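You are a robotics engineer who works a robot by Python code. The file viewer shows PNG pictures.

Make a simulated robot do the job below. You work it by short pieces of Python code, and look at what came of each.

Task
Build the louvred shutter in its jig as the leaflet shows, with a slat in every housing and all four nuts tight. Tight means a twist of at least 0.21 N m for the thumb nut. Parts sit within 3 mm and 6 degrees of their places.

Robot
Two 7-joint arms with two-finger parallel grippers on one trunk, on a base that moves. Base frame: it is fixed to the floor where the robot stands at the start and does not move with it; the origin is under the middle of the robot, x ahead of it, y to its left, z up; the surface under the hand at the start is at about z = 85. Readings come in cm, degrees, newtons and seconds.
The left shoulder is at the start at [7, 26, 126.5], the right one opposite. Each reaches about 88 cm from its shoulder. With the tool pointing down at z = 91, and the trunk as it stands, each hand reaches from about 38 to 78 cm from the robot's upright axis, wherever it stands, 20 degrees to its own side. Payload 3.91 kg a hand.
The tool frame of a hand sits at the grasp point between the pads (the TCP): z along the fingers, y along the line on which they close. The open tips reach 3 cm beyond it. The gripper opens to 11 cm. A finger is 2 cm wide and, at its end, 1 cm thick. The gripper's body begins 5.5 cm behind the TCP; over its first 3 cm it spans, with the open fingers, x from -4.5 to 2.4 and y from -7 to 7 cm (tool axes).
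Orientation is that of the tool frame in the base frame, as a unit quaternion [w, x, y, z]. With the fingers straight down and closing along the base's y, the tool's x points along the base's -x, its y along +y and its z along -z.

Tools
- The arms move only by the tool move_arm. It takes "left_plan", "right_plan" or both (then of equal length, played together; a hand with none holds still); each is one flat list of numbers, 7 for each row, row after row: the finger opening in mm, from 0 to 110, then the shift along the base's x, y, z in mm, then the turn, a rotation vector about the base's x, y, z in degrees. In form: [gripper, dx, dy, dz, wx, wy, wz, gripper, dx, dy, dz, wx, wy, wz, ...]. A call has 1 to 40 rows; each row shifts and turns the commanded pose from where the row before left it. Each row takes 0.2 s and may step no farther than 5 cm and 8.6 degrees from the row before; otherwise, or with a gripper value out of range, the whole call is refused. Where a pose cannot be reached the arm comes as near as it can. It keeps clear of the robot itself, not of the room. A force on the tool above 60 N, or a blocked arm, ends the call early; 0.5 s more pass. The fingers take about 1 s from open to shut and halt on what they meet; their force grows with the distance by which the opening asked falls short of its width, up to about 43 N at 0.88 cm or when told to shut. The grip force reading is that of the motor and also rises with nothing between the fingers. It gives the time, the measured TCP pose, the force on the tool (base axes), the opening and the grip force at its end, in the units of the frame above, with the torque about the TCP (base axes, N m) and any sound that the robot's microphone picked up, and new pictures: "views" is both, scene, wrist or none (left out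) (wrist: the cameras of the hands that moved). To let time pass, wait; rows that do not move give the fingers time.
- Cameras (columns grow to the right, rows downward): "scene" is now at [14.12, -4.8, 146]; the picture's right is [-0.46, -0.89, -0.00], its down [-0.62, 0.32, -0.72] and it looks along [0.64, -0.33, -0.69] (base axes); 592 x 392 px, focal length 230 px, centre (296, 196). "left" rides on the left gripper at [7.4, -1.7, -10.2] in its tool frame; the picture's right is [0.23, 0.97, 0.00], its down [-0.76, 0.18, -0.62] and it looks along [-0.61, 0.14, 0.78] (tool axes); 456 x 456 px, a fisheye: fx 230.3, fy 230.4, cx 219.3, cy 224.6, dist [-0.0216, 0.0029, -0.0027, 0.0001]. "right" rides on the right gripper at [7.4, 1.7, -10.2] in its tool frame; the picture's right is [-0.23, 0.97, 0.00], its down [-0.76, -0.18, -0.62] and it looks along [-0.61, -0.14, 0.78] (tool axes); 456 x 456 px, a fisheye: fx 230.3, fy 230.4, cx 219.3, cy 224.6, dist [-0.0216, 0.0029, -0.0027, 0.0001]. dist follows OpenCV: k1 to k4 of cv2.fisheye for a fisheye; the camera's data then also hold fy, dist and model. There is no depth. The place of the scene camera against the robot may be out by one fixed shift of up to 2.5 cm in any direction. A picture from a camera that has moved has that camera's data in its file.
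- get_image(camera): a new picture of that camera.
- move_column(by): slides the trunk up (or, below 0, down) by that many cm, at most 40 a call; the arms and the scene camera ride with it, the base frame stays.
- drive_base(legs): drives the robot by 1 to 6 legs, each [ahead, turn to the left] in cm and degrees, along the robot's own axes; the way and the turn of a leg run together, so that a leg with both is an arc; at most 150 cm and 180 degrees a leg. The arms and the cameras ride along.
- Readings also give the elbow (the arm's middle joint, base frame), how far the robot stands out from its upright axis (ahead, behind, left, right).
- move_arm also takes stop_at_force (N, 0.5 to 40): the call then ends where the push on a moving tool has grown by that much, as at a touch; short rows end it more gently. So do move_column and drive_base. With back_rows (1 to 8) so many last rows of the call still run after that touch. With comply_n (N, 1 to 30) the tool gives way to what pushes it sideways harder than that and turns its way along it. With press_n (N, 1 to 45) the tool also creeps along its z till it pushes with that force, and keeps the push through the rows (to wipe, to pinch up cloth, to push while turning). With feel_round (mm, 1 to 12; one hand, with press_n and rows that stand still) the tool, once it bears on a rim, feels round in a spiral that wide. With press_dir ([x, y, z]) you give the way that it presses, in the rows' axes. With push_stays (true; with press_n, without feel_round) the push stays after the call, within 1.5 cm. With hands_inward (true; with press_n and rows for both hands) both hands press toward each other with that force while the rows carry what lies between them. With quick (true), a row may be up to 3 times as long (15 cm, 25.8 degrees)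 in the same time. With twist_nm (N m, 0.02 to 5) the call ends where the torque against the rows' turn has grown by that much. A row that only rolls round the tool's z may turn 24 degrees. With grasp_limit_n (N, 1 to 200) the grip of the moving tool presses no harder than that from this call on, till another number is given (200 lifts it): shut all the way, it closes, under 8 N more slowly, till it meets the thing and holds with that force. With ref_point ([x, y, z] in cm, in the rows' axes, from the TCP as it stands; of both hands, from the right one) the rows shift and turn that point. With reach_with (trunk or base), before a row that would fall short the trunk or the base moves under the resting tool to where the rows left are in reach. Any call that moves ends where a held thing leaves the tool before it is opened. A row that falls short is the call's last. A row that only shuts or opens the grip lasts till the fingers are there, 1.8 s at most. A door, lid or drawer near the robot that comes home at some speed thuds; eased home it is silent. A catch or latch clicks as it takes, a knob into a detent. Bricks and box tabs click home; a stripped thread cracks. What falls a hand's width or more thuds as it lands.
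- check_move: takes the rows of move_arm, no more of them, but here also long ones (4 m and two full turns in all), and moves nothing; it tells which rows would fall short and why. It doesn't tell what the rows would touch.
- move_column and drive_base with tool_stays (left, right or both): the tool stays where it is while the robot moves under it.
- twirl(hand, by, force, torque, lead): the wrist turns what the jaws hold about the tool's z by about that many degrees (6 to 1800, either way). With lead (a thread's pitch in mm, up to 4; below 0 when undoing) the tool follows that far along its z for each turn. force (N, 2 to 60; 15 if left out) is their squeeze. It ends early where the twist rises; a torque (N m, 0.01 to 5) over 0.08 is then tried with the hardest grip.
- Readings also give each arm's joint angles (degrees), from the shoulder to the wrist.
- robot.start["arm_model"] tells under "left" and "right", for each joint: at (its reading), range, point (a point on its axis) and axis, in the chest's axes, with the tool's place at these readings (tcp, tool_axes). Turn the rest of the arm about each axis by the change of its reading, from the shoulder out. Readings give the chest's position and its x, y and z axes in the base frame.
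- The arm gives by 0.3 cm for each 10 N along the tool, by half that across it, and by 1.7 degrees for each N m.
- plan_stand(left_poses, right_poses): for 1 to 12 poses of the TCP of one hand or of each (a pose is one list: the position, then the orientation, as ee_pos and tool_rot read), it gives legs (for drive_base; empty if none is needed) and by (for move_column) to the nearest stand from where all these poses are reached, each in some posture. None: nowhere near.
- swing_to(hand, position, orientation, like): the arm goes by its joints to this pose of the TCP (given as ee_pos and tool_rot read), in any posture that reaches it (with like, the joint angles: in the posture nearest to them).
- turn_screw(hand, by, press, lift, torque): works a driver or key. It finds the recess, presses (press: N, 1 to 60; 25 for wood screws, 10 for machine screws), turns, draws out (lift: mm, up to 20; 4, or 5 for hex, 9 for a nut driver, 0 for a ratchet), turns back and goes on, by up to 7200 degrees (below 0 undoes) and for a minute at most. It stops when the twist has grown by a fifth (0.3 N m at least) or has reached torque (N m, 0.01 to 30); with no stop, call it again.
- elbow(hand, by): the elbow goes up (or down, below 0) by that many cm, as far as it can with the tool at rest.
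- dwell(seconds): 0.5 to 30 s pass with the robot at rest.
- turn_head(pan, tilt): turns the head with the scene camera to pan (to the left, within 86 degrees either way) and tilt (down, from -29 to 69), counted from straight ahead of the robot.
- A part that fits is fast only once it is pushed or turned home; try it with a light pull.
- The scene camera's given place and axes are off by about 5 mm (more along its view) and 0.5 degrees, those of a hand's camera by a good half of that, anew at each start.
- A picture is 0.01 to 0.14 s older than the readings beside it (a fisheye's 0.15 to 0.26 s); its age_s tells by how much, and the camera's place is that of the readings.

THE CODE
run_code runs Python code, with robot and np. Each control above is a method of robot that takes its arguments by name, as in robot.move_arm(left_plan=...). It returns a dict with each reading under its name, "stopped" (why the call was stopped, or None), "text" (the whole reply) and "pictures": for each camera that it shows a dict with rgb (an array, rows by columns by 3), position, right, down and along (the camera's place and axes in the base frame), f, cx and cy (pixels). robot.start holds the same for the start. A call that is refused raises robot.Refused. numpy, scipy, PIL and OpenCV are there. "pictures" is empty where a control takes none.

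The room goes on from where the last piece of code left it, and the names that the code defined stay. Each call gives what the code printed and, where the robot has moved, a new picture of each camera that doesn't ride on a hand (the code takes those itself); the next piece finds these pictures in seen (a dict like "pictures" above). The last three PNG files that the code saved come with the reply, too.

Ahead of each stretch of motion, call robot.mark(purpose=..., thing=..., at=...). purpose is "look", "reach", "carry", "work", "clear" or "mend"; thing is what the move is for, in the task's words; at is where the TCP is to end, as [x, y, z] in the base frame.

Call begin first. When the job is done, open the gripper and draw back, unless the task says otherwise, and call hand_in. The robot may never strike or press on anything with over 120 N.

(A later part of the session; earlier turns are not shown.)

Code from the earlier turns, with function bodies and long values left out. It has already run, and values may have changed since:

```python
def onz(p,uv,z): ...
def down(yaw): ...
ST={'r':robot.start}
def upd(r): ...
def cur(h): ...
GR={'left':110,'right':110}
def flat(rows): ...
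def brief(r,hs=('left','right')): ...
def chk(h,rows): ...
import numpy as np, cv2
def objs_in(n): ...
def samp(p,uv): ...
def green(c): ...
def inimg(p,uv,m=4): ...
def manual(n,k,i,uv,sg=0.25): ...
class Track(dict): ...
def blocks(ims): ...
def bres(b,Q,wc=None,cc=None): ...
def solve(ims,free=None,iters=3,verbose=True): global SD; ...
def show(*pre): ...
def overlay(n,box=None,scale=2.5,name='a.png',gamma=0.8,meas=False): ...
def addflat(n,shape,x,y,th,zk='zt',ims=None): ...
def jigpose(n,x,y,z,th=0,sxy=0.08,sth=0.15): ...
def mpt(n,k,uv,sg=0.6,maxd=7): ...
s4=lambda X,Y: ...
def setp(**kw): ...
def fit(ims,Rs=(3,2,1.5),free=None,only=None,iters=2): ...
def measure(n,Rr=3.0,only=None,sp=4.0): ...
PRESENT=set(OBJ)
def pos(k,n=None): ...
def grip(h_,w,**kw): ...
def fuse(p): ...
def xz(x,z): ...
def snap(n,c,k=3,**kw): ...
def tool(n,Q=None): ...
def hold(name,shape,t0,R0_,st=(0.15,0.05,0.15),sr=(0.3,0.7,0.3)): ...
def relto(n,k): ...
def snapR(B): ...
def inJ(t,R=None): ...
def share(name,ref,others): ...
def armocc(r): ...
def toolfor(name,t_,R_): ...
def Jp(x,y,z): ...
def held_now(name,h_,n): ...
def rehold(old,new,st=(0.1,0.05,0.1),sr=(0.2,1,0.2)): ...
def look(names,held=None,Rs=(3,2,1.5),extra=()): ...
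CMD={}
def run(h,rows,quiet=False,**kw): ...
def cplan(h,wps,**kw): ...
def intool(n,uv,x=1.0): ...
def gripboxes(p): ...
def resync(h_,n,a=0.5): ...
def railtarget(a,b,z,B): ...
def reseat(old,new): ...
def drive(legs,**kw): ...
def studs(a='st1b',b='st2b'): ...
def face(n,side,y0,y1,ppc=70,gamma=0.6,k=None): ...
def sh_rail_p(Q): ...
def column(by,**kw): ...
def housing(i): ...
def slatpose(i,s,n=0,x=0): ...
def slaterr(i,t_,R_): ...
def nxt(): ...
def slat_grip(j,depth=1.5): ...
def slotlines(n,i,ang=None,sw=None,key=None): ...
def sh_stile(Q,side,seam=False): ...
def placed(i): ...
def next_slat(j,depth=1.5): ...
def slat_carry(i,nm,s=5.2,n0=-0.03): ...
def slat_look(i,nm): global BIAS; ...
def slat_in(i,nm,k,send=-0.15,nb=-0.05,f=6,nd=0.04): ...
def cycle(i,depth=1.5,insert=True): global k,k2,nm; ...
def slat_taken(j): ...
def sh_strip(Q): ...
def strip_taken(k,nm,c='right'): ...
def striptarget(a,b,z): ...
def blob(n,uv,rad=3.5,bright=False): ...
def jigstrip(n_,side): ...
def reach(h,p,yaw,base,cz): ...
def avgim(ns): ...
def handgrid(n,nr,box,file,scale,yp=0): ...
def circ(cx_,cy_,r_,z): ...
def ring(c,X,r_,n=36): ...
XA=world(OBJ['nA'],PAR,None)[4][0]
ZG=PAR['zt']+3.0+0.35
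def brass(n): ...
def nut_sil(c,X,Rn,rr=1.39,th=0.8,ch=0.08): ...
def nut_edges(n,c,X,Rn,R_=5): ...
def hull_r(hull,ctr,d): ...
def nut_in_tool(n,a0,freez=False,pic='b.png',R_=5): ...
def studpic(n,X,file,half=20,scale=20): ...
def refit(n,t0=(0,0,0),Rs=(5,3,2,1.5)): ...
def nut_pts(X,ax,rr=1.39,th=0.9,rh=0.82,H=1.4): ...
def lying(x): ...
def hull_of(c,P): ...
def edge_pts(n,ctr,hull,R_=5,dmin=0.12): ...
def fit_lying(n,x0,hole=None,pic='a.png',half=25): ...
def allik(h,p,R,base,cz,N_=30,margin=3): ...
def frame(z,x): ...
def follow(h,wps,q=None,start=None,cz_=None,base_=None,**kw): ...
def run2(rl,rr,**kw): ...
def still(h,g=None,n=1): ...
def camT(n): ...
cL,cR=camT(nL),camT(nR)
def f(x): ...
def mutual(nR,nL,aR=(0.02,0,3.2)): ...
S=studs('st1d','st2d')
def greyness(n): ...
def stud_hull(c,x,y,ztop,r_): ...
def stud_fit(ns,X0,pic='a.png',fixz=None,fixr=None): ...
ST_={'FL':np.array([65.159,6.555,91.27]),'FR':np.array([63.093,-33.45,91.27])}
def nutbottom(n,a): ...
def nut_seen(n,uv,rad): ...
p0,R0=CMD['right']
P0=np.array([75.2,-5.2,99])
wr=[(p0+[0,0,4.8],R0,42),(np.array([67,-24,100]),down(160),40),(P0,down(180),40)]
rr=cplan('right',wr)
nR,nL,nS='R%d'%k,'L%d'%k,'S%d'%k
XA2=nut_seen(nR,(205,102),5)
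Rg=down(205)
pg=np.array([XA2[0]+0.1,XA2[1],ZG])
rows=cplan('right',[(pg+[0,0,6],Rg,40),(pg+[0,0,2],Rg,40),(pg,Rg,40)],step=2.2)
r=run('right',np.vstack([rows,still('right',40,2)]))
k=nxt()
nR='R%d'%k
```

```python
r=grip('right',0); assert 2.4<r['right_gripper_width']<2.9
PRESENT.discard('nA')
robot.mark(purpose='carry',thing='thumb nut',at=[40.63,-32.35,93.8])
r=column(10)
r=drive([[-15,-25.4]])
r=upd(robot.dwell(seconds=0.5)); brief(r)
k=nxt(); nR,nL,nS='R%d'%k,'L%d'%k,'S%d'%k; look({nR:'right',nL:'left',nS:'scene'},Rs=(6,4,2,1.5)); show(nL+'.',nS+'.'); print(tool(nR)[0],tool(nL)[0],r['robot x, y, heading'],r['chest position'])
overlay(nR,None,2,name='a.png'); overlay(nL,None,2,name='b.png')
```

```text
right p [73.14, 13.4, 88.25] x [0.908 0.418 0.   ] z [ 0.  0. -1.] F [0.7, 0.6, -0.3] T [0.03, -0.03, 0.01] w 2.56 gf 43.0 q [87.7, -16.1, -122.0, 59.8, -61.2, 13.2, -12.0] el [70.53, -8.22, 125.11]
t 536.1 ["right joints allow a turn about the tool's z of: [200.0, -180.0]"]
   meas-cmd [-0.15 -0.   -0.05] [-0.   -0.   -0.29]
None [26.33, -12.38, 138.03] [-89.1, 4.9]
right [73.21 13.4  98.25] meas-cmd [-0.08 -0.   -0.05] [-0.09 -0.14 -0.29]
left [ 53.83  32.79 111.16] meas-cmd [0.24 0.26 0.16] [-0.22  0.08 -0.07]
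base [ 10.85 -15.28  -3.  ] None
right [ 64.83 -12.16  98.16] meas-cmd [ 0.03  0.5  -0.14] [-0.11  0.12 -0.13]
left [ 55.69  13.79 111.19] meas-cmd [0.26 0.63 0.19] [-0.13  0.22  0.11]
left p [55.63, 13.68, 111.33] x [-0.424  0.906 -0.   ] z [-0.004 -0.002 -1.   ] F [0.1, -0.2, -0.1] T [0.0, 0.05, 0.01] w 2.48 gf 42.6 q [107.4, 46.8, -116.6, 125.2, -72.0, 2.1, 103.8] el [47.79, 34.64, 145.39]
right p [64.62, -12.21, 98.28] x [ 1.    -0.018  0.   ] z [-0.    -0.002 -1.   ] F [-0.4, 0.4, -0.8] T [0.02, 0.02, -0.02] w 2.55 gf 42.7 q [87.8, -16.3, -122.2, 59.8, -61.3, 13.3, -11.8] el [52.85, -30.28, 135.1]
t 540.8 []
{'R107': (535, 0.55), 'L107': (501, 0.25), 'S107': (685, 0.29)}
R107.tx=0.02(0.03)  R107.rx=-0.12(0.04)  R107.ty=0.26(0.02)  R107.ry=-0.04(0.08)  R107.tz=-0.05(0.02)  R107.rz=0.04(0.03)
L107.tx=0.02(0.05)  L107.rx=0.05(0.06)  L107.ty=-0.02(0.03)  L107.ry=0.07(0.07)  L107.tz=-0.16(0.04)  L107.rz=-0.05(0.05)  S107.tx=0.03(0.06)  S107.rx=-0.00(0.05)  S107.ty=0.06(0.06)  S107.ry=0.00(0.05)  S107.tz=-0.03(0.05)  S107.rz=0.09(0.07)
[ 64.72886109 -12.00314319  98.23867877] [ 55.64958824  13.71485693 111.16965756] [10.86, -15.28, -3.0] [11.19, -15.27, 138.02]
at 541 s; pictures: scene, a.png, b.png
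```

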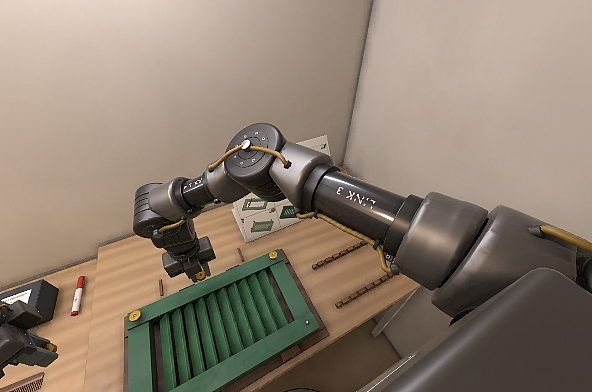

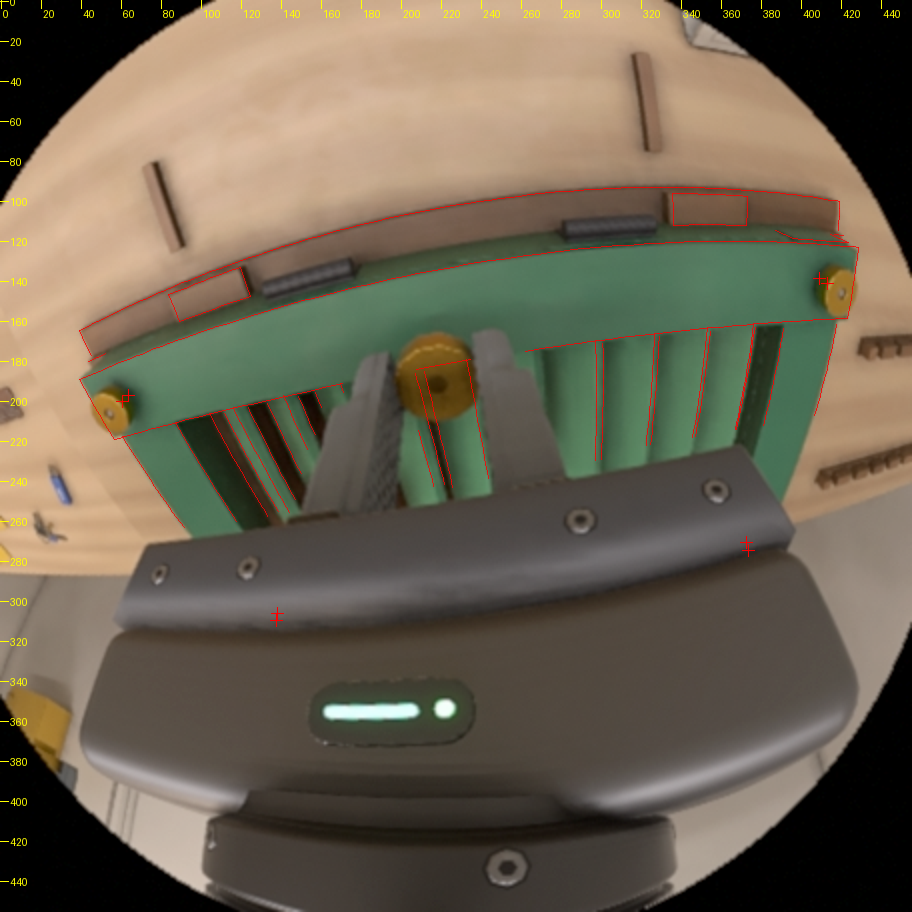

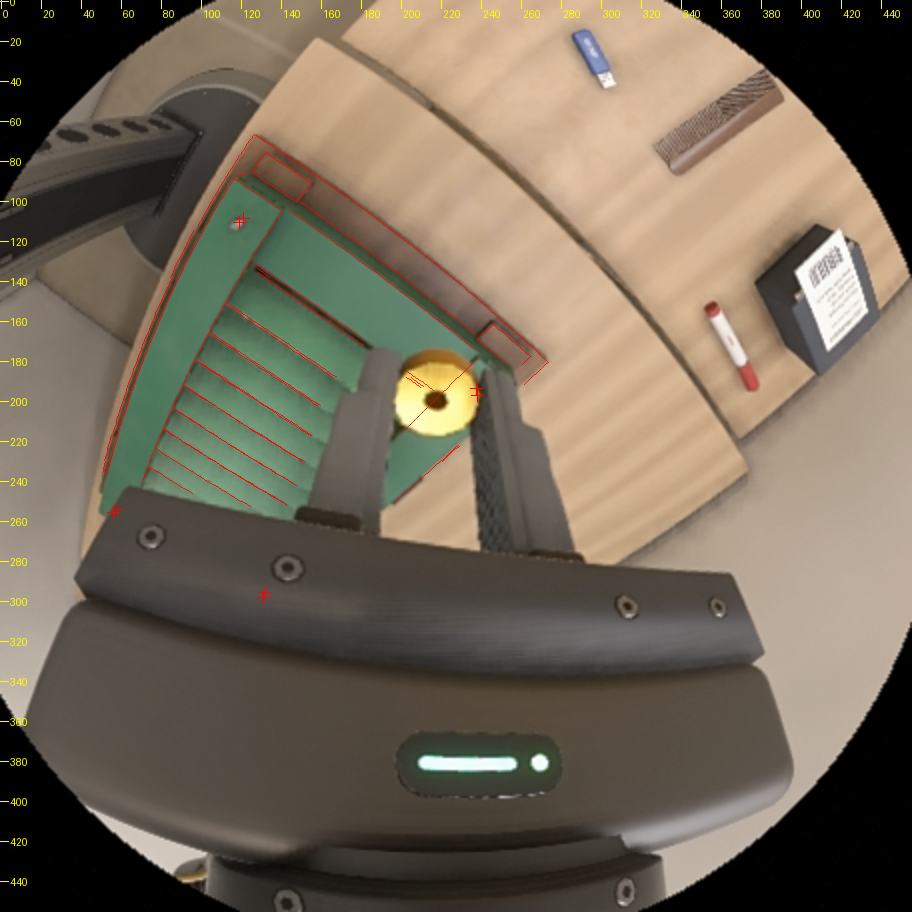

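```python
CMD['right']=[tool(nR)[0].copy(),down(179)]; CMD['left']=[tool(nL)[0].copy(),down(295)]
ST_['NL']=S['NL']+[-0.03,0,-0.18]; ST_['NR']=S['NR']+[0,-0.03,-0.18]
peL=np.array([ST_['NL'][0],ST_['NL'][1],98.4]); peR=np.array([ST_['NR'][0],ST_['NR'][1],98.5])
YL=320; YR=310
wl=[(peL+[1.5,0.7,3],down(YL-4),0),(peL,down(YL),0)]
wr=[(np.array([56,-21,100.5]),down(230),0),(peR+[1.2,0.5,1.5],down(YR-10),0),(peR,down(YR),0)]
N_=19
rl=cplan('left',wl,n=N_); rr=cplan('right',wr,n=N_)
for rows in (rl,rr): print(np.linalg.norm(rows[:,1:4],axis=1).max(),np.linalg.norm(rows[:,4:],axis=1).max())
rl=np.vstack([rl,still('left',0,2)]); rr=np.vstack([rr,still('right',0,2)])
c_=robot.check_move(left_plan=flat(rl),right_plan=flat(rr)); print(c_['text'])
assert 'every row is in reach' in c_['text']
robot.mark(purpose='carry',thing='thumb nut',at=[peR[0],peR[1],93.8])
r=run2(rl,rr)
k=nxt(); nR,nL='R%d'%k,'L%d'%k; look({nR:'right',nL:'left'}); show(nL+'.')
overlay(nR,None,2,name='a.png'); overlay(nL,None,2,name='b.png')
```

```text
10.810212544095277 1.416007121960384
18.579482368303367 7.277777777777802
every row is in reach
left p [42.59, 7.49, 98.52] x [-0.762  0.647 -0.   ] z [-0.004 -0.005 -1.   ] F [-0.1, -0.4, -1.2] T [-0.03, 0.0, 0.02] w 2.48 gf 42.8 q [84.3, 33.2, -123.0, 138.8, -67.7, -29.6, 153.6] el [53.13, 27.25, 133.27]
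right p [40.41, -32.62, 98.7] x [-0.64   0.768  0.001] z [ 0.001  0.002 -1.   ] F [-0.3, 0.1, -1.0] T [0.02, -0.03, 0.01] w 2.55 gf 43.6 q [89.7, 11.7, -129.0, 135.5, -60.4, -27.1, -106.1] el [54.01, -49.04, 136.02]
t 545.2 ["left joints allow a turn about the tool's z of: [320.0, -20.0]", "right joints allow a turn about the tool's z of: [280.0, -60.0]"]
   meas-cmd left [-0.06 -0.11  0.12] [-0.28  0.23 -0.35]
   meas-cmd right [-0.22 -0.24  0.2 ] [ 0.1  -0.05 -0.21]
{'R108': (726, 0.42), 'L108': (289, 0.31)}
R108.tx=0.11(0.02)  R108.rx=-0.09(0.08)  R108.ty=0.14(0.03)  R108.ry=-0.03(0.06)  R108.tz=-0.09(0.02)  R108.rz=0.11(0.04)
L108.tx=0.07(0.03)  L108.rx=0.27(0.08)  L108.ty=-0.06(0.03)  L108.ry=0.16(0.09)  L108.tz=-0.16(0.03)  L108.rz=0.13(0.05)
at 545 s; pictures: scene, a.png, b.png
```

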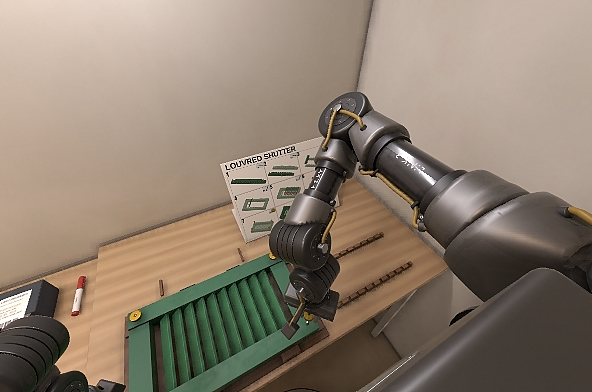

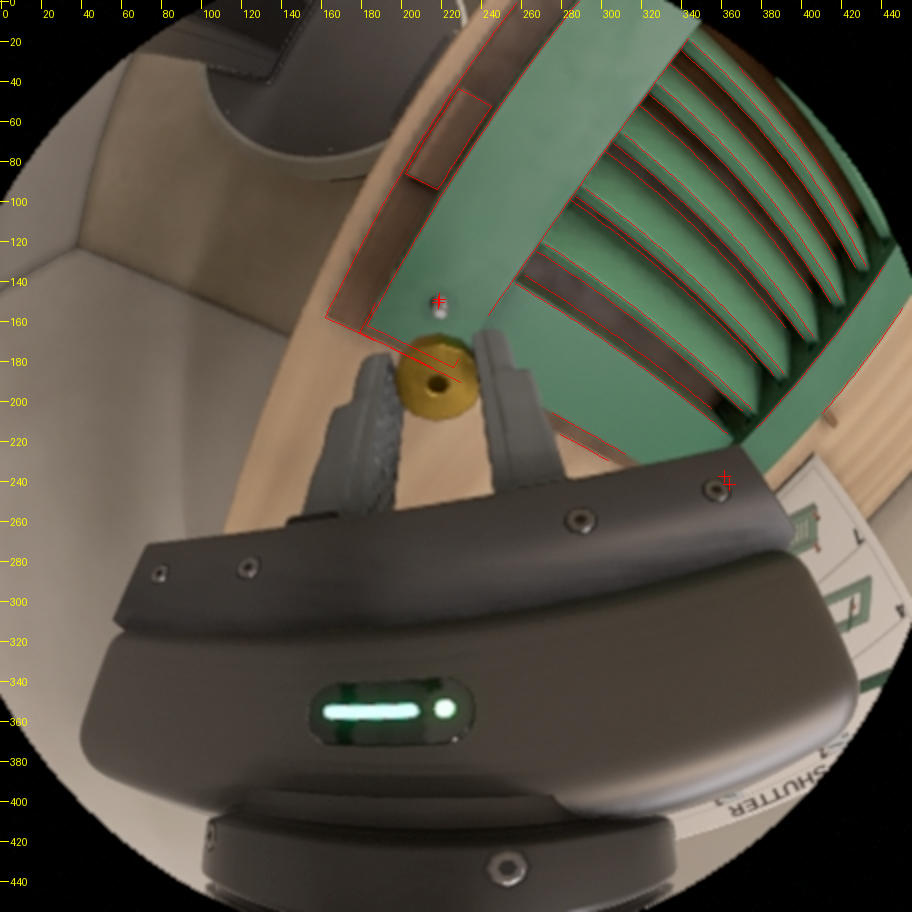

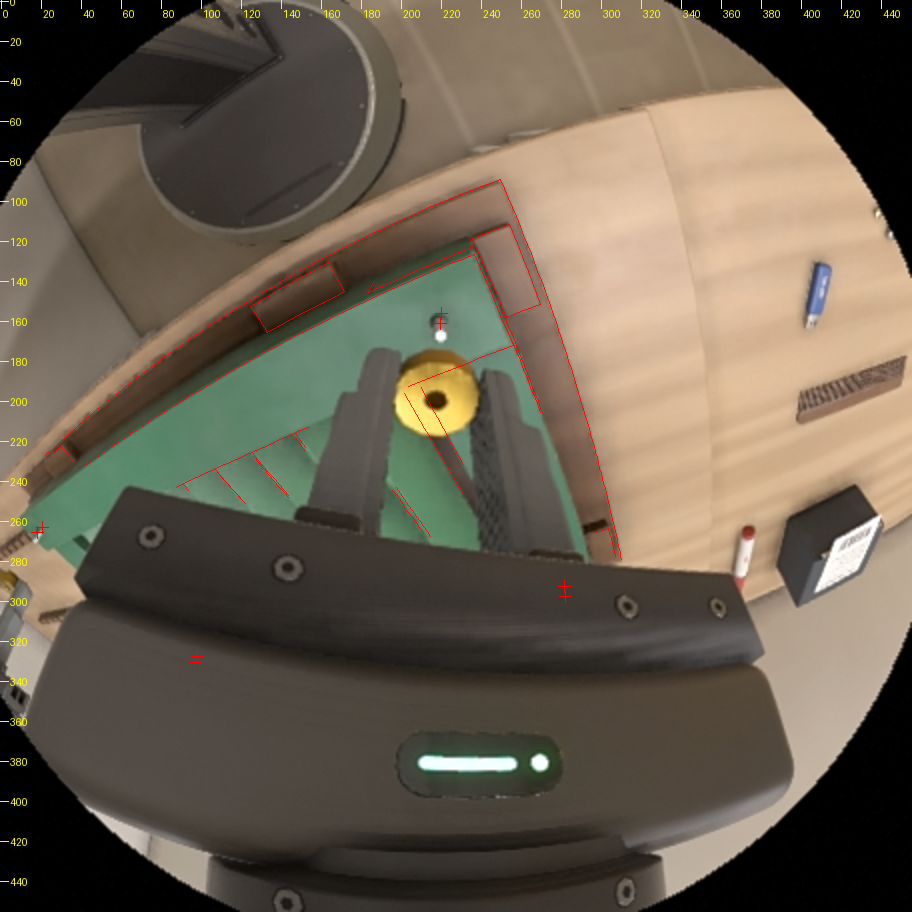

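```python
if 'measure0' not in globals(): measure0=measure
NUTMASK={}
def measure(n,Rr=3.0,only=None,sp=4.0):
    M=measure0(n,Rr,only,sp)
    if n in NUTMASK: c=NUTMASK[n]; M=[m for m in M if np.hypot(m[4]-c[0],m[5]-c[1])>28]
    return M
def lookn(hs):
    k=nxt(); names={}
    for h in hs:
        n='%s%d'%(h[0].upper(),k); names[n]=h; NUTMASK[n]=(217.5,186) if h=='right' else (217.5,195)
    look(names); return list(names)
NUTMASK[nR]=(217.5,186); NUTMASK[nL]=(217.5,195)
fit([nR,nL],(3,2,1.5),free=lambda q:q.startswith((nR+'.',nL+'.'))); show(nR+'.',nL+'.')
xr=stud_fit([nR],ST_['NR'],'a.png',fixz=91.27); xl=stud_fit([nL],ST_['NL'],'b.png',fixz=91.27)
stud_fit([nR],ST_['NR'],None); stud_fit([nL],ST_['NL'],None)
hr=blob(nR,(218,190.8),8); hl=blob(nL,(217.7,199.6),8); print(hr,hl)
aR=onz(cR,hr,1.92); aN=onz(cL,hl,1.9); print(aR,aN)
ST_['NR']=np.array([xr[0],xr[1],91.27]); ST_['NL']=np.array([xl[0],xl[1],91.27])
print(nutbottom(nR,aR)-ST_['NR'],nutbottom(nL,aN)-ST_['NL'])
```

```text
{'R108': (718, 0.41), 'L108': (288, 0.32)}
R108.tx=0.12(0.02)  R108.rx=-0.09(0.08)  R108.ty=0.13(0.03)  R108.ry=-0.00(0.06)  R108.tz=-0.07(0.02)  R108.rz=0.13(0.04)  L108.tx=0.07(0.03)  L108.rx=0.26(0.08)  L108.ty=-0.06(0.03)  L108.ry=0.16(0.09)  L108.tz=-0.17(0.03)  L108.rz=0.15(0.05)
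['R108'] stud [ 40.608 -32.263  91.27    0.3  ] d [-0.022  0.115 -0.002] rms 0.17
['L108'] stud [42.72   7.663 91.27   0.295] d [ 0.071  0.061 -0.002] rms 0.2
['R108'] stud [ 40.622 -32.291  91.134   0.313] d [-0.008  0.086 -0.138] rms 0.13
['L108'] stud [42.724  7.661 91.252  0.296] d [ 0.076  0.059 -0.02 ] rms 0.19
[218.37749469 191.6297325 ] [217.53801612 199.71365568]
[-0.10810663  0.0068412   1.92      ] [ 0.04036217 -0.02754491  1.9       ]
[ 0.0282314  -0.29307227  4.05276919] [-0.15181873 -0.09016726  3.74619565]
at 545 s; pictures: a.png, b.png
```

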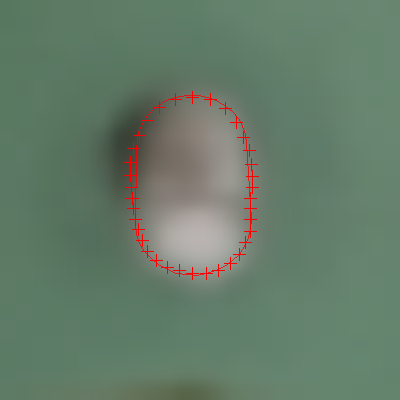

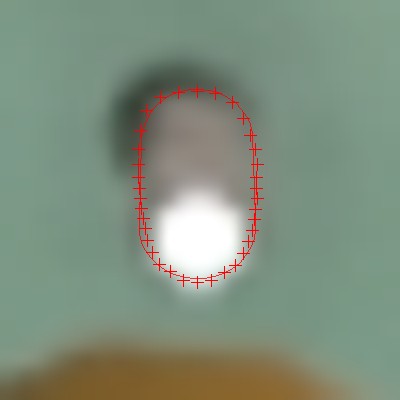

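```python
dR=(ST_['NR']+[0,0,0.38]-nutbottom(nR,aR))*10; dL=(ST_['NL']+[0,0,0.38]-nutbottom(nL,aN))*10
mk=lambda d,h:[[0,d[0]*a_,d[1]*a_,d[2]*w,0,0,0] for w,a_ in ((0.35,0.6),(0.4,0.4),(0.25,0))]+still(h,0,2)
r=run2(mk(dL,'left'),mk(dR,'right'))
nR,nL=lookn(['right','left']); eR=nutbottom(nR,aR)-ST_['NR']; eL=nutbottom(nL,aN)-ST_['NL']; print('R',eR,'L',eL)
overlay(nR,(120,80,320,280),4.5,name='a.png'); overlay(nL,(120,80,320,280),4.5,name='b.png')
```

```text
left p [42.71, 7.7, 95.23] x [-0.762  0.647 -0.   ] z [-0.004 -0.005 -1.   ] F [-0.1, -0.6, -1.2] T [-0.01, -0.01, -0.01] w 2.48 gf 43.0 q [79.7, 34.1, -123.1, 134.0, -65.6, -32.4, 147.7] el [52.36, 27.64, 130.38]
right p [40.48, -32.41, 94.78] x [-0.64   0.768  0.001] z [ 0.001  0.002 -1.   ] F [0.4, 0.8, -0.6] T [0.02, -0.05, 0.02] w 2.55 gf 43.2 q [82.7, 13.4, -127.3, 130.6, -62.7, -30.1, -110.5] el [53.4, -49.8, 131.29]
t 546.3 ["left joints allow a turn about the tool's z of: [320.0, -20.0]", "right joints allow a turn about the tool's z of: [280.0, -60.0]"]
   meas-cmd left [-0.09  0.01  0.2 ] [-0.28  0.23 -0.35]
   meas-cmd right [-0.12 -0.33 -0.05] [ 0.1  -0.05 -0.21]
{'R109': (629, 0.47), 'L109': (239, 0.33)}
R109.tx=-0.02(0.02)  R109.rx=-0.16(0.08)  R109.ty=0.22(0.03)  R109.ry=0.09(0.05)  R109.tz=0.13(0.02)  R109.rz=0.15(0.04)
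R [-0.10477514 -0.01370545  0.35073346] L [0.00793007 0.04809709 0.4104468 ]
at 546 s; pictures: scene, a.png, b.png
```

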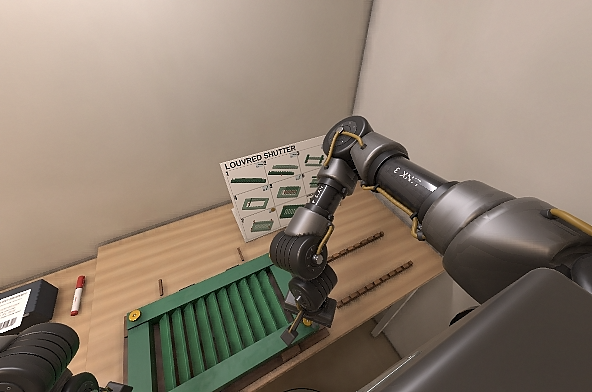

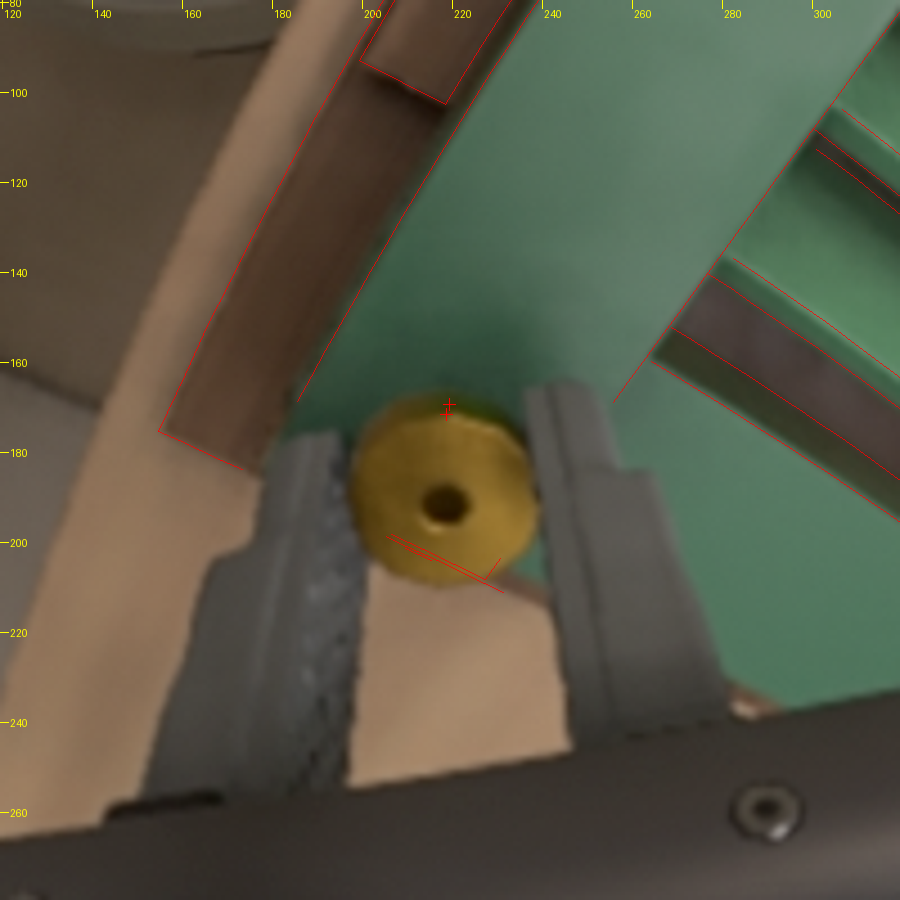

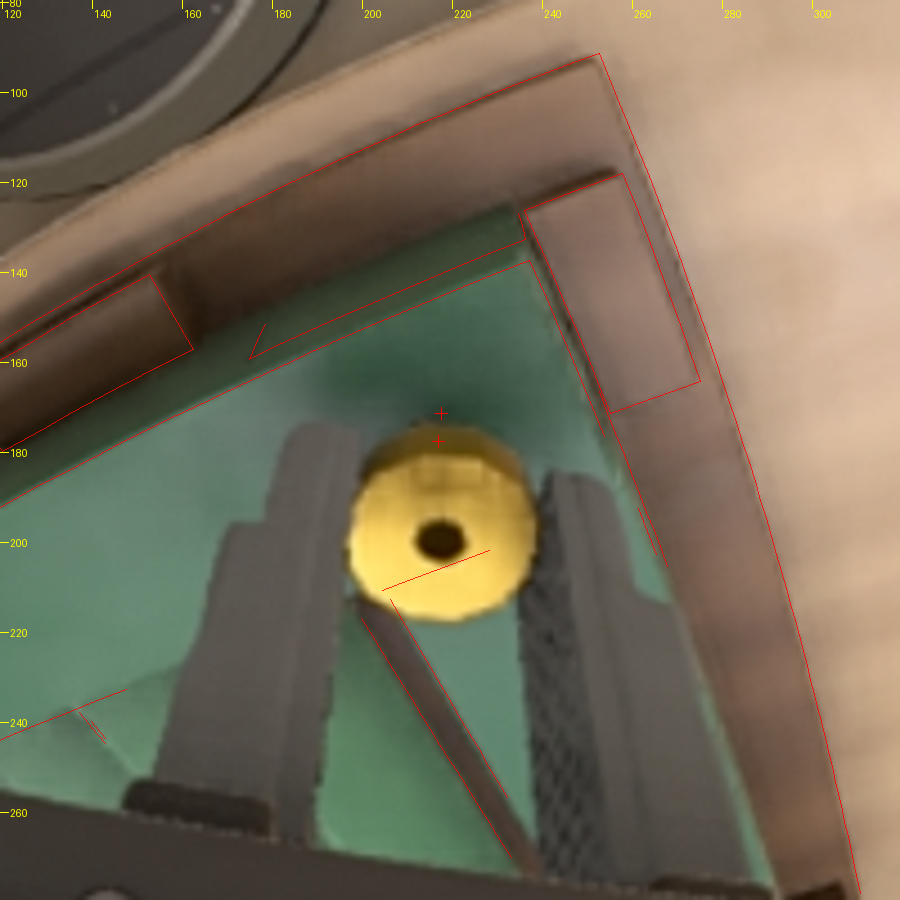

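```python
r=run('left',[[0,-0.1,-0.45,-1.5,0,0,0]]+[[0,0,0,-1.5,0,0,0]]*9,stop_at_force=4)
r=run('right',[[0,1.0,0.1,-1.0,0,0,0]]+[[0,0,0,-1.5,0,0,0]]*9,stop_at_force=4)
nR,nL=lookn(['right','left']); eR=nutbottom(nR,aR)-ST_['NR']; eL=nutbottom(nL,aN)-ST_['NL']; print('R',eR,'L',eL)
overlay(nR,(150,120,290,260),6,name='a.png'); overlay(nL,(150,120,290,260),6,name='b.png')
```

```text
STOPPED: stopped in row 10 (left hand): the force on the tool changed by as much as was asked; the commanded pose now lies on the row's line, as far along as the tool got
left p [42.79, 7.72, 93.89] x [-0.762  0.647  0.   ] z [-0.003 -0.003 -1.   ] F [-0.4, -0.6, -3.5] T [0.02, -0.05, -0.01] w 2.48 gf 43.2 q [77.8, 34.3, -123.1, 132.1, -64.7, -33.6, 145.7] el [52.19, 28.05, 129.26]
t 548.7 ["left joints allow a turn about the tool's z of: [310.0, -20.0]", "stopped in row 10 (left hand): the force on the tool changed by as much as was asked; the commanded pose now lies on the row's line, as far along as the tool got"]
   meas-cmd [-0.    0.07  0.  ] [-0.18  0.19 -0.35]
STOPPED: stopped in row 9 (right hand): the force on the tool changed by as much as was asked; the commanded pose now lies on the row's line, as far along as the tool got
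right p [40.49, -32.3, 93.74] x [-0.639  0.77   0.003] z [-0.001  0.003 -1.   ] F [-0.1, 0.6, -3.6] T [0.01, 0.03, 0.01] w 2.51 gf 43.1 q [81.2, 13.8, -127.5, 128.5, -62.0, -30.7, -112.8] el [53.09, -50.34, 130.55]
t 551.1 ["right joints allow a turn about the tool's z of: [280.0, -60.0]", "stopped in row 9 (right hand): the force on the tool changed by as much as was asked; the commanded pose now lies on the row's line, as far along as the tool got"]
   meas-cmd [-0.21 -0.23  0.  ] [ 0.15  0.06 -0.31]
{'R110': (588, 0.47), 'L110': (221, 0.34)}
R110.tx=0.07(0.01)  R110.rx=-0.10(0.08)  R110.ty=0.07(0.03)  R110.ry=0.09(0.05)  R110.tz=0.02(0.02)  R110.rz=0.13(0.04)
R [ 0.03219845 -0.02672464 -0.79279325] L [-0.03407781  0.08734849 -0.72808048]
at 551 s; pictures: scene, a.png, b.png
```

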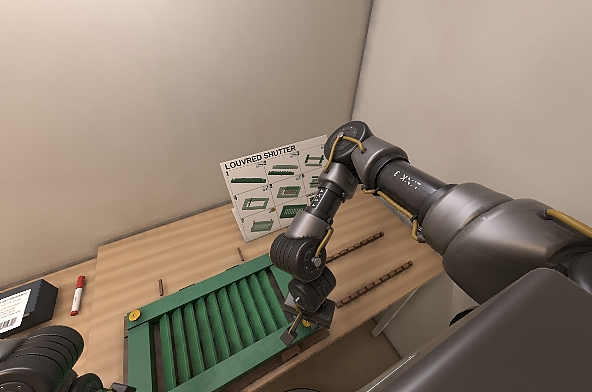

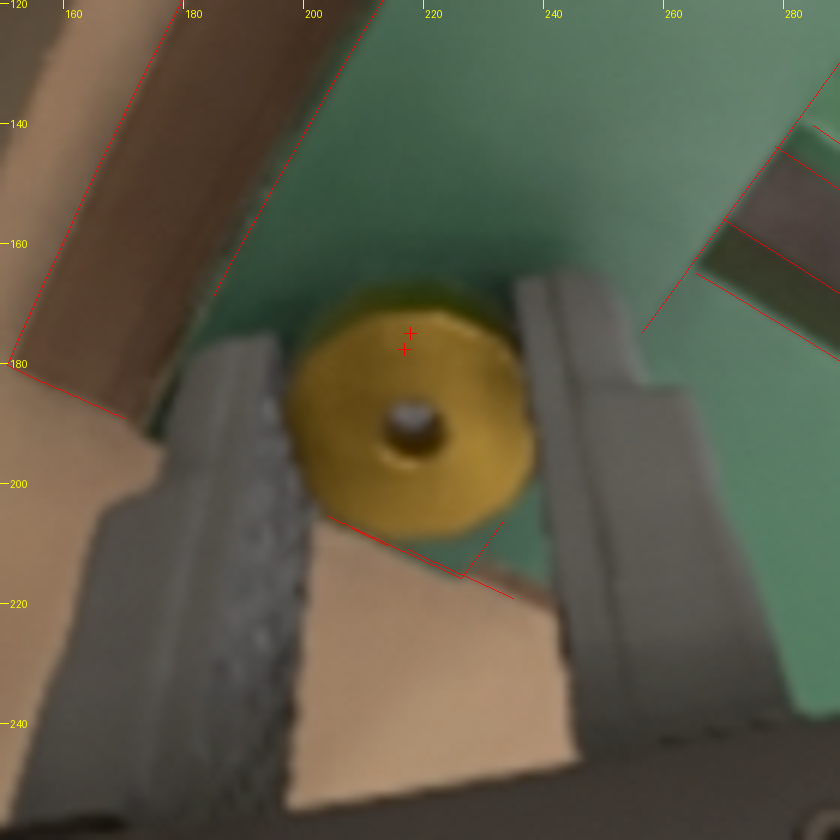

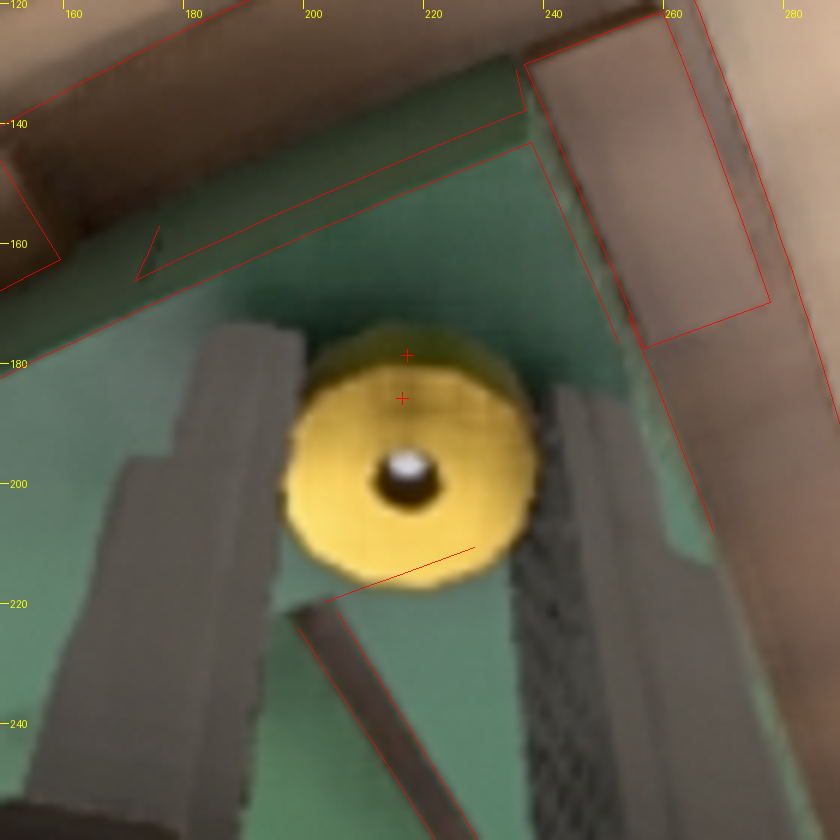

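```python
robot.mark(purpose='work',thing='thumb nut',at=[42.72,7.66,93.4])
rows=[[0,0,0,0,0,0,-10]]+[[0,0,0,0,0,0,-22]]*12+[[0,0,0,0,0,0,-10]]
r=upd(robot.move_arm(left_plan=flat(rows),press_n=5,twist_nm=0.15)); brief(r)
if not r['stopped']:
    r=upd(robot.twirl(hand='left',by=1800,torque=0.32,lead=1.0)); brief(r)
nL,nR=lookn(['left','right']); print(tool(nL)[0],tool(nR)[0])
overlay(nL,(130,100,310,280),5,name='a.png')
```

```text
left p [42.74, 7.62, 93.86] x [-0.812 -0.584 -0.001] z [ 0.003 -0.003 -1.   ] F [-0.3, 1.4, 3.6] T [0.03, 0.02, 0.03] w 2.47 gf 42.1 q [73.2, 36.2, -116.0, 132.0, -70.8, -33.9, -138.4] el [51.12, 28.73, 127.08]
right p [40.49, -32.3, 93.74] x [-0.639  0.77   0.003] z [-0.001  0.003 -1.   ] F [0.1, 0.8, -3.6] T [0.01, 0.05, 0.04] w 2.51 gf 43.0 q [81.2, 13.8, -127.5, 128.5, -62.0, -30.7, -112.8] el [53.09, -50.34, 130.55]
t 554.4 ["left joints allow a turn about the tool's z of: [30.0, -310.0]"]
left p [42.76, 7.56, 93.5] x [-0.911 -0.412  0.013] z [-0.014 -0.001 -1.   ] F [0.9, -0.3, 0.1] T [0.02, 0.02, 0.0] w 3.95 gf 0.0 q [62.3, 38.9, -99.6, 130.8, -83.5, -33.2, -150.9] el [47.88, 30.22, 122.88]
right p [40.5, -32.38, 93.78] x [-0.639  0.77   0.001] z [ 0.001  0.002 -1.   ] F [-0.9, 0.7, -0.3] T [0.0, -0.01, 0.0] w 2.51 gf 43.1 q [81.2, 13.8, -127.6, 128.7, -62.1, -30.9, -112.7] el [53.09, -50.34, 130.55]
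t 612.6 ['fingers rolled: 910.0', 'strokes: 6']
{'L111': (421, 0.4), 'R111': (587, 0.49)}
L111.tx=0.08(0.02)  L111.rx=0.01(0.07)  L111.ty=0.10(0.03)  L111.ry=0.21(0.08)  L111.tz=-0.02(0.02)  L111.rz=0.22(0.05)
[42.74556305  7.70494924 93.50149027] [ 40.55588133 -32.26137734  93.87845781]
at 613 s; pictures: scene, a.png
```

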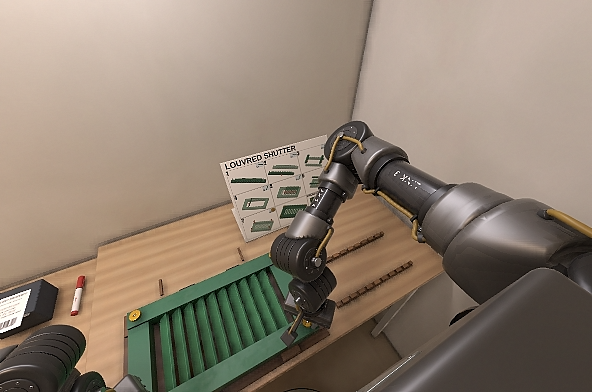

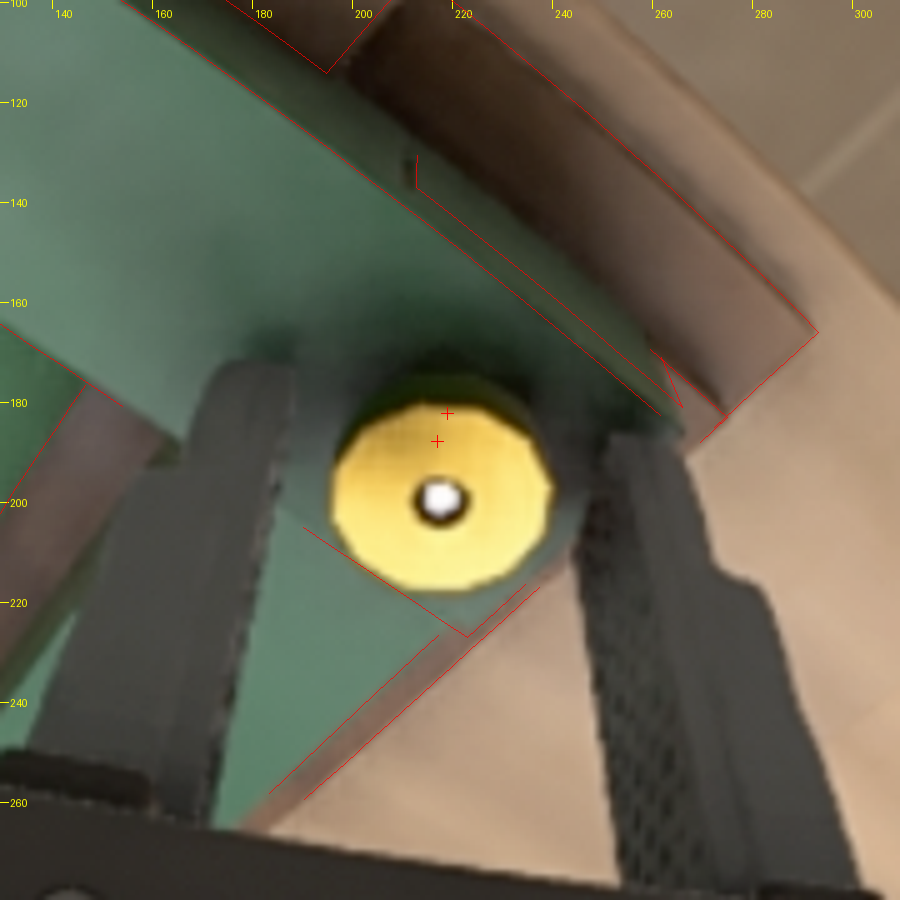

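```python
r=upd(robot.elbow(hand='left',by=5)); brief(r,('left',))
z=cur('left')[1][:,2]; w=np.degrees(np.cross(z,[0,0,-1.])); print(w)
r=upd(robot.move_arm(left_plan=flat([[40,0,0,1.5,w[0],w[1],0]]))); brief(r,('left',))
r=upd(robot.twirl(hand='left',by=900,torque=0.32,lead=1.0)); brief(r)
nL,nR=lookn(['left','right']); print(tool(nL)[0],tool(nR)[0])
overlay(nL,(130,100,310,280),5,name='a.png')
```

```text
left p [42.75, 7.54, 93.49] x [-0.912 -0.411  0.009] z [-0.011  0.004 -1.   ] F [0.0, 0.2, 0.4] T [-0.03, 0.01, -0.03] w 3.95 gf 0.1 q [73.3, 35.9, -116.7, 130.8, -69.8, -33.1, -150.7] el [51.03, 28.65, 127.66]
t 613.6 []
[-0.21575716 -0.63215473 -0.        ]
left p [42.71, 7.66, 93.7] x [-0.911 -0.412  0.003] z [-0.001 -0.006 -1.   ] F [0.5, -0.2, -0.8] T [0.0, 0.0, 0.04] w 3.95 gf 0.1 q [73.4, 36.4, -116.6, 131.7, -69.8, -34.0, -150.5] el [51.08, 28.96, 127.24]
t 614.3 ["left joints allow a turn about the tool's z of: [20.0, -320.0]"]
STOPPED: the twist at the wrist rose to the torque asked for
left p [42.81, 7.62, 93.62] x [-0.591 -0.806  0.013] z [-0.008 -0.011 -1.   ] F [-0.7, 0.4, -0.4] T [0.01, 0.0, 0.0] w 4.0 gf 0.0 q [61.5, 39.7, -98.4, 131.0, -83.4, -33.6, -122.6] el [47.92, 31.03, 122.79]
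right p [40.5, -32.35, 93.76] x [-0.639  0.77   0.001] z [ 0.001  0.002 -1.   ] F [-0.4, -0.3, -0.4] T [0.0, -0.02, 0.04] w 2.51 gf 43.2 q [81.0, 13.8, -127.6, 128.5, -62.0, -30.9, -112.8] el [53.13, -50.07, 130.21]
t 656.4 ['fingers rolled: 325.0', 'strokes: 5', 'stopped: the twist at the wrist rose to the torque asked for']
{'L112': (460, 0.4), 'R112': (593, 0.45)}
L112.tx=0.04(0.02)  L112.rx=-0.04(0.08)  L112.ty=0.03(0.03)  L112.ry=0.07(0.06)  L112.tz=0.00(0.02)  L112.rz=0.35(0.04)
[42.77539302  7.7098944  93.61810649] [ 40.53336983 -32.20753321  93.84291109]
at 656 s; pictures: scene, a.png
```

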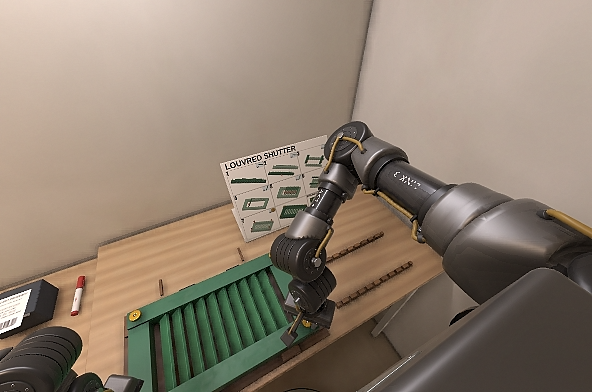

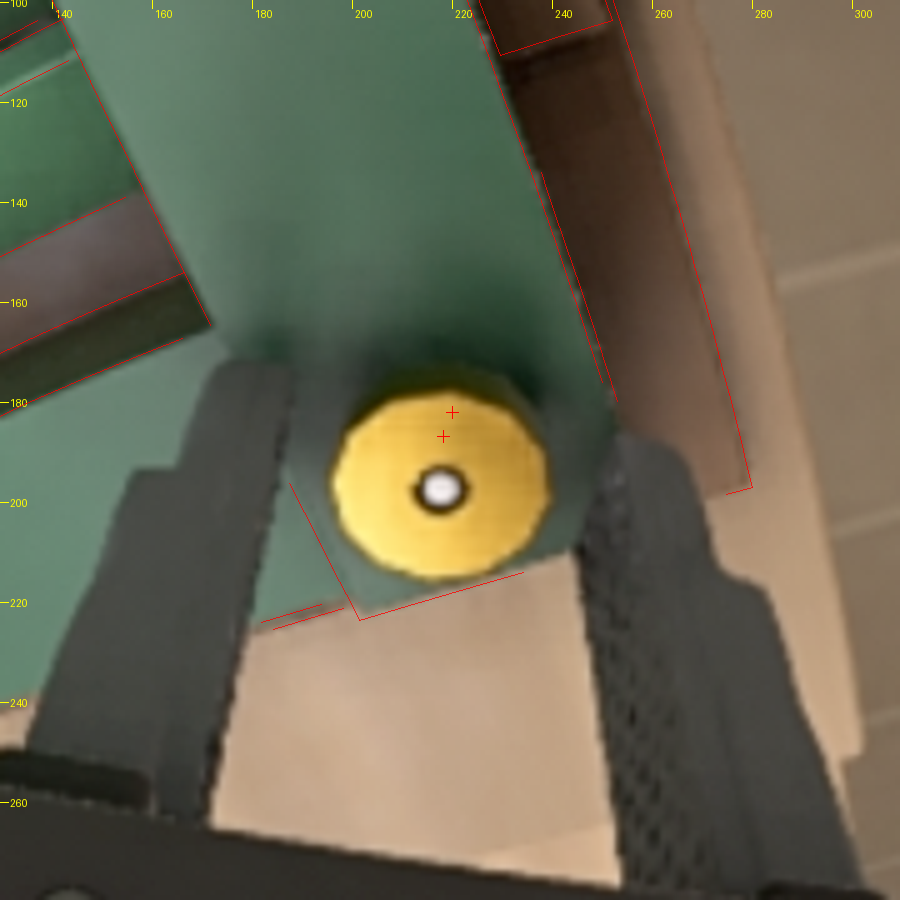

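```python
CMD['left']=[cur('left')[0].copy(),cur('left')[1]]; GR['left']=40
pl0,Rl0=CMD['left']; pe=np.array([48,17,108.])
rl=cplan('left',[(pl0+[0,0,5],Rl0,40),(pe,down(100),40)]); chk('left',rl)
robot.mark(purpose='clear',thing='thumb nut',at=pe.tolist())
r=run('left',rl)
robot.mark(purpose='work',thing='thumb nut',at=[40.6,-32.26,93.6])
sh=cur('right')[1]@np.array([aR[0],0,0])*10
r=upd(robot.move_arm(right_plan=flat([[34,0,0,0,0,0,0],[34,sh[0],sh[1],2.0,0,0,0],[0,0,0,0,0,0,0]]))); brief(r,('right',))
rows=[[0,0,0,0,0,0,-10]]+[[0,0,0,0,0,0,-22]]*11+[[0,0,0,0,0,0,-10]]
r=upd(robot.move_arm(right_plan=flat(rows),press_n=5,twist_nm=0.15)); brief(r,('right',))
if not r['stopped']:
    r=upd(robot.twirl(hand='right',by=1800,torque=0.32,lead=1.0)); brief(r,('right',))
nR,=lookn(['right']); print(tool(nR)[0])
overlay(nR,(130,100,310,280),5,name='a.png')
```

```text
check: every row is in reach
left p [48.01, 16.87, 108.23] x [ 0.168 -0.986  0.004] z [ 0.002 -0.004 -1.   ] F [0.4, -0.3, -0.5] T [-0.02, 0.02, -0.02] w 4.0 gf 0.0 q [104.5, 55.7, -118.9, 139.3, -72.6, -7.2, -87.0] el [44.28, 39.11, 142.39]
t 658.9 ["left joints allow a turn about the tool's z of: [80.0, -260.0]"]
   meas-cmd [ 0.01 -0.13  0.23] [-0.24 -0.1  -0.34]
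right p [40.53, -32.19, 93.99] x [-0.639  0.77   0.001] z [ 0.001  0.002 -1.   ] F [-0.3, 0.3, -0.2] T [0.01, 0.02, 0.0] w 2.51 gf 43.3 q [81.7, 13.7, -127.3, 129.3, -62.4, -30.4, -112.0] el [53.16, -50.03, 130.41]
t 660.1 ["right joints allow a turn about the tool's z of: [280.0, -60.0]"]
right p [40.63, -32.43, 93.87] x [-0.678 -0.735  0.003] z [-0.004  0.    -1.   ] F [-1.2, -1.4, 5.9] T [-0.05, 0.02, 0.01] w 2.51 gf 43.3 q [75.0, 17.8, -117.1, 128.7, -73.5, -30.6, 149.7] el [51.79, -52.12, 126.85]
t 663.2 ["right joints allow a turn about the tool's z of: [20.0, -320.0]"]
right p [40.56, -32.42, 93.54] x [-0.682 -0.732 -0.008] z [ 0.003  0.008 -1.   ] F [0.7, 0.8, -0.5] T [0.0, -0.01, -0.04] w 3.95 gf 0.1 q [67.7, 21.0, -107.0, 128.6, -83.3, -32.1, 148.9] el [49.65, -54.24, 123.08]
t 730.9 ['fingers rolled: 1080.0', 'strokes: 7']
{'R113': (179, 0.34)}
R113.tx=0.00(0.03)  R113.rx=-0.09(0.09)  R113.ty=0.07(0.03)  R113.ry=0.02(0.10)  R113.tz=-0.05(0.03)  R113.rz=0.06(0.06)
[ 40.58171697 -32.40702252  93.52474731]
at 731 s; pictures: scene, a.png
```

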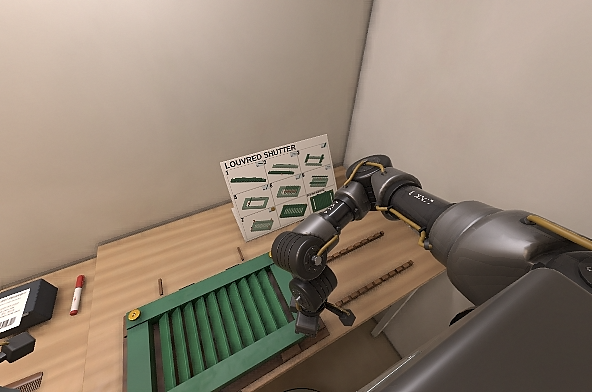

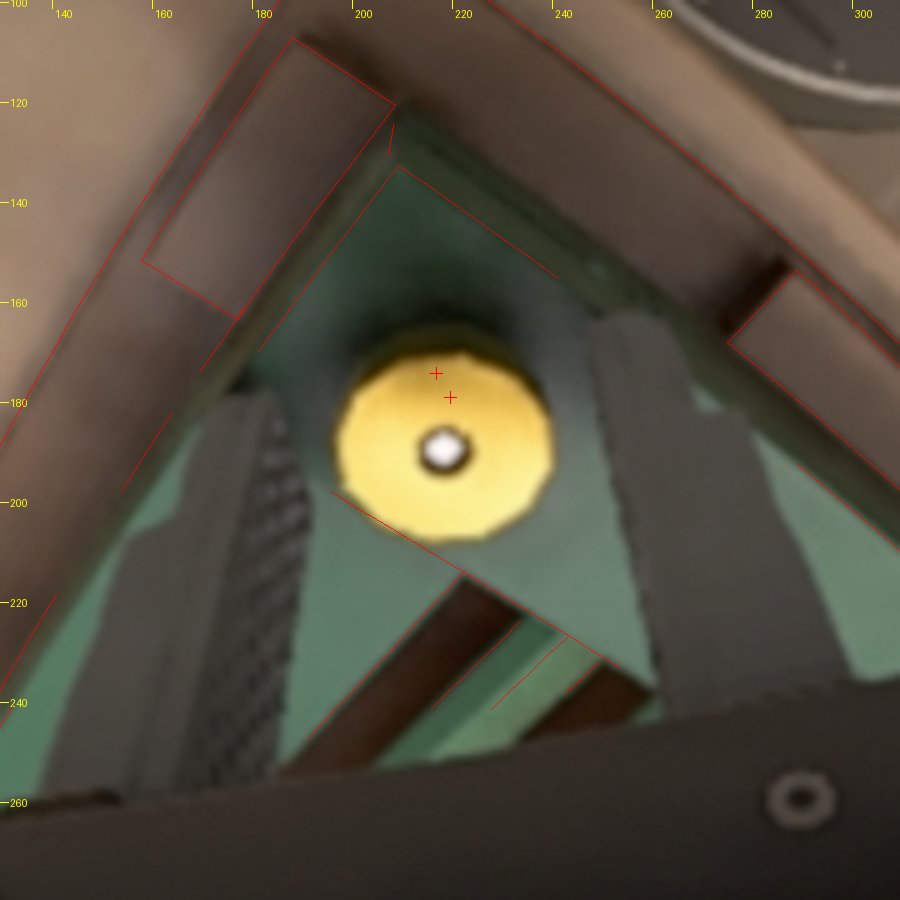

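```python
r=upd(robot.twirl(hand='right',by=720,torque=0.32,lead=1.0)); brief(r,('right',))
nR,=lookn(['right']); print(tool(nR)[0])
overlay(nR,(130,100,310,280),5,name='a.png')
```

```text
STOPPED: the twist at the wrist rose to the torque asked for
right p [40.6, -32.38, 93.52] x [-0.154 -0.988 -0.01 ] z [-0.001  0.01  -1.   ] F [-0.6, -0.6, 0.2] T [0.03, 0.0, 0.01] w 4.01 gf 0.1 q [66.5, 21.4, -105.3, 128.4, -84.8, -32.1, 114.3] el [49.26, -54.26, 122.27]
t 756.1 ['fingers rolled: 156.0', 'strokes: 3', 'stopped: the twist at the wrist rose to the torque asked for']
{'R114': (277, 0.5)}
R114.tx=-0.04(0.02)  R114.rx=-0.10(0.09)  R114.ty=0.04(0.02)  R114.ry=-0.15(0.07)  R114.tz=0.05(0.03)  R114.rz=0.04(0.04)
[ 40.62464119 -32.41261337  93.61568601]
at 756 s; pictures: scene, a.png
```

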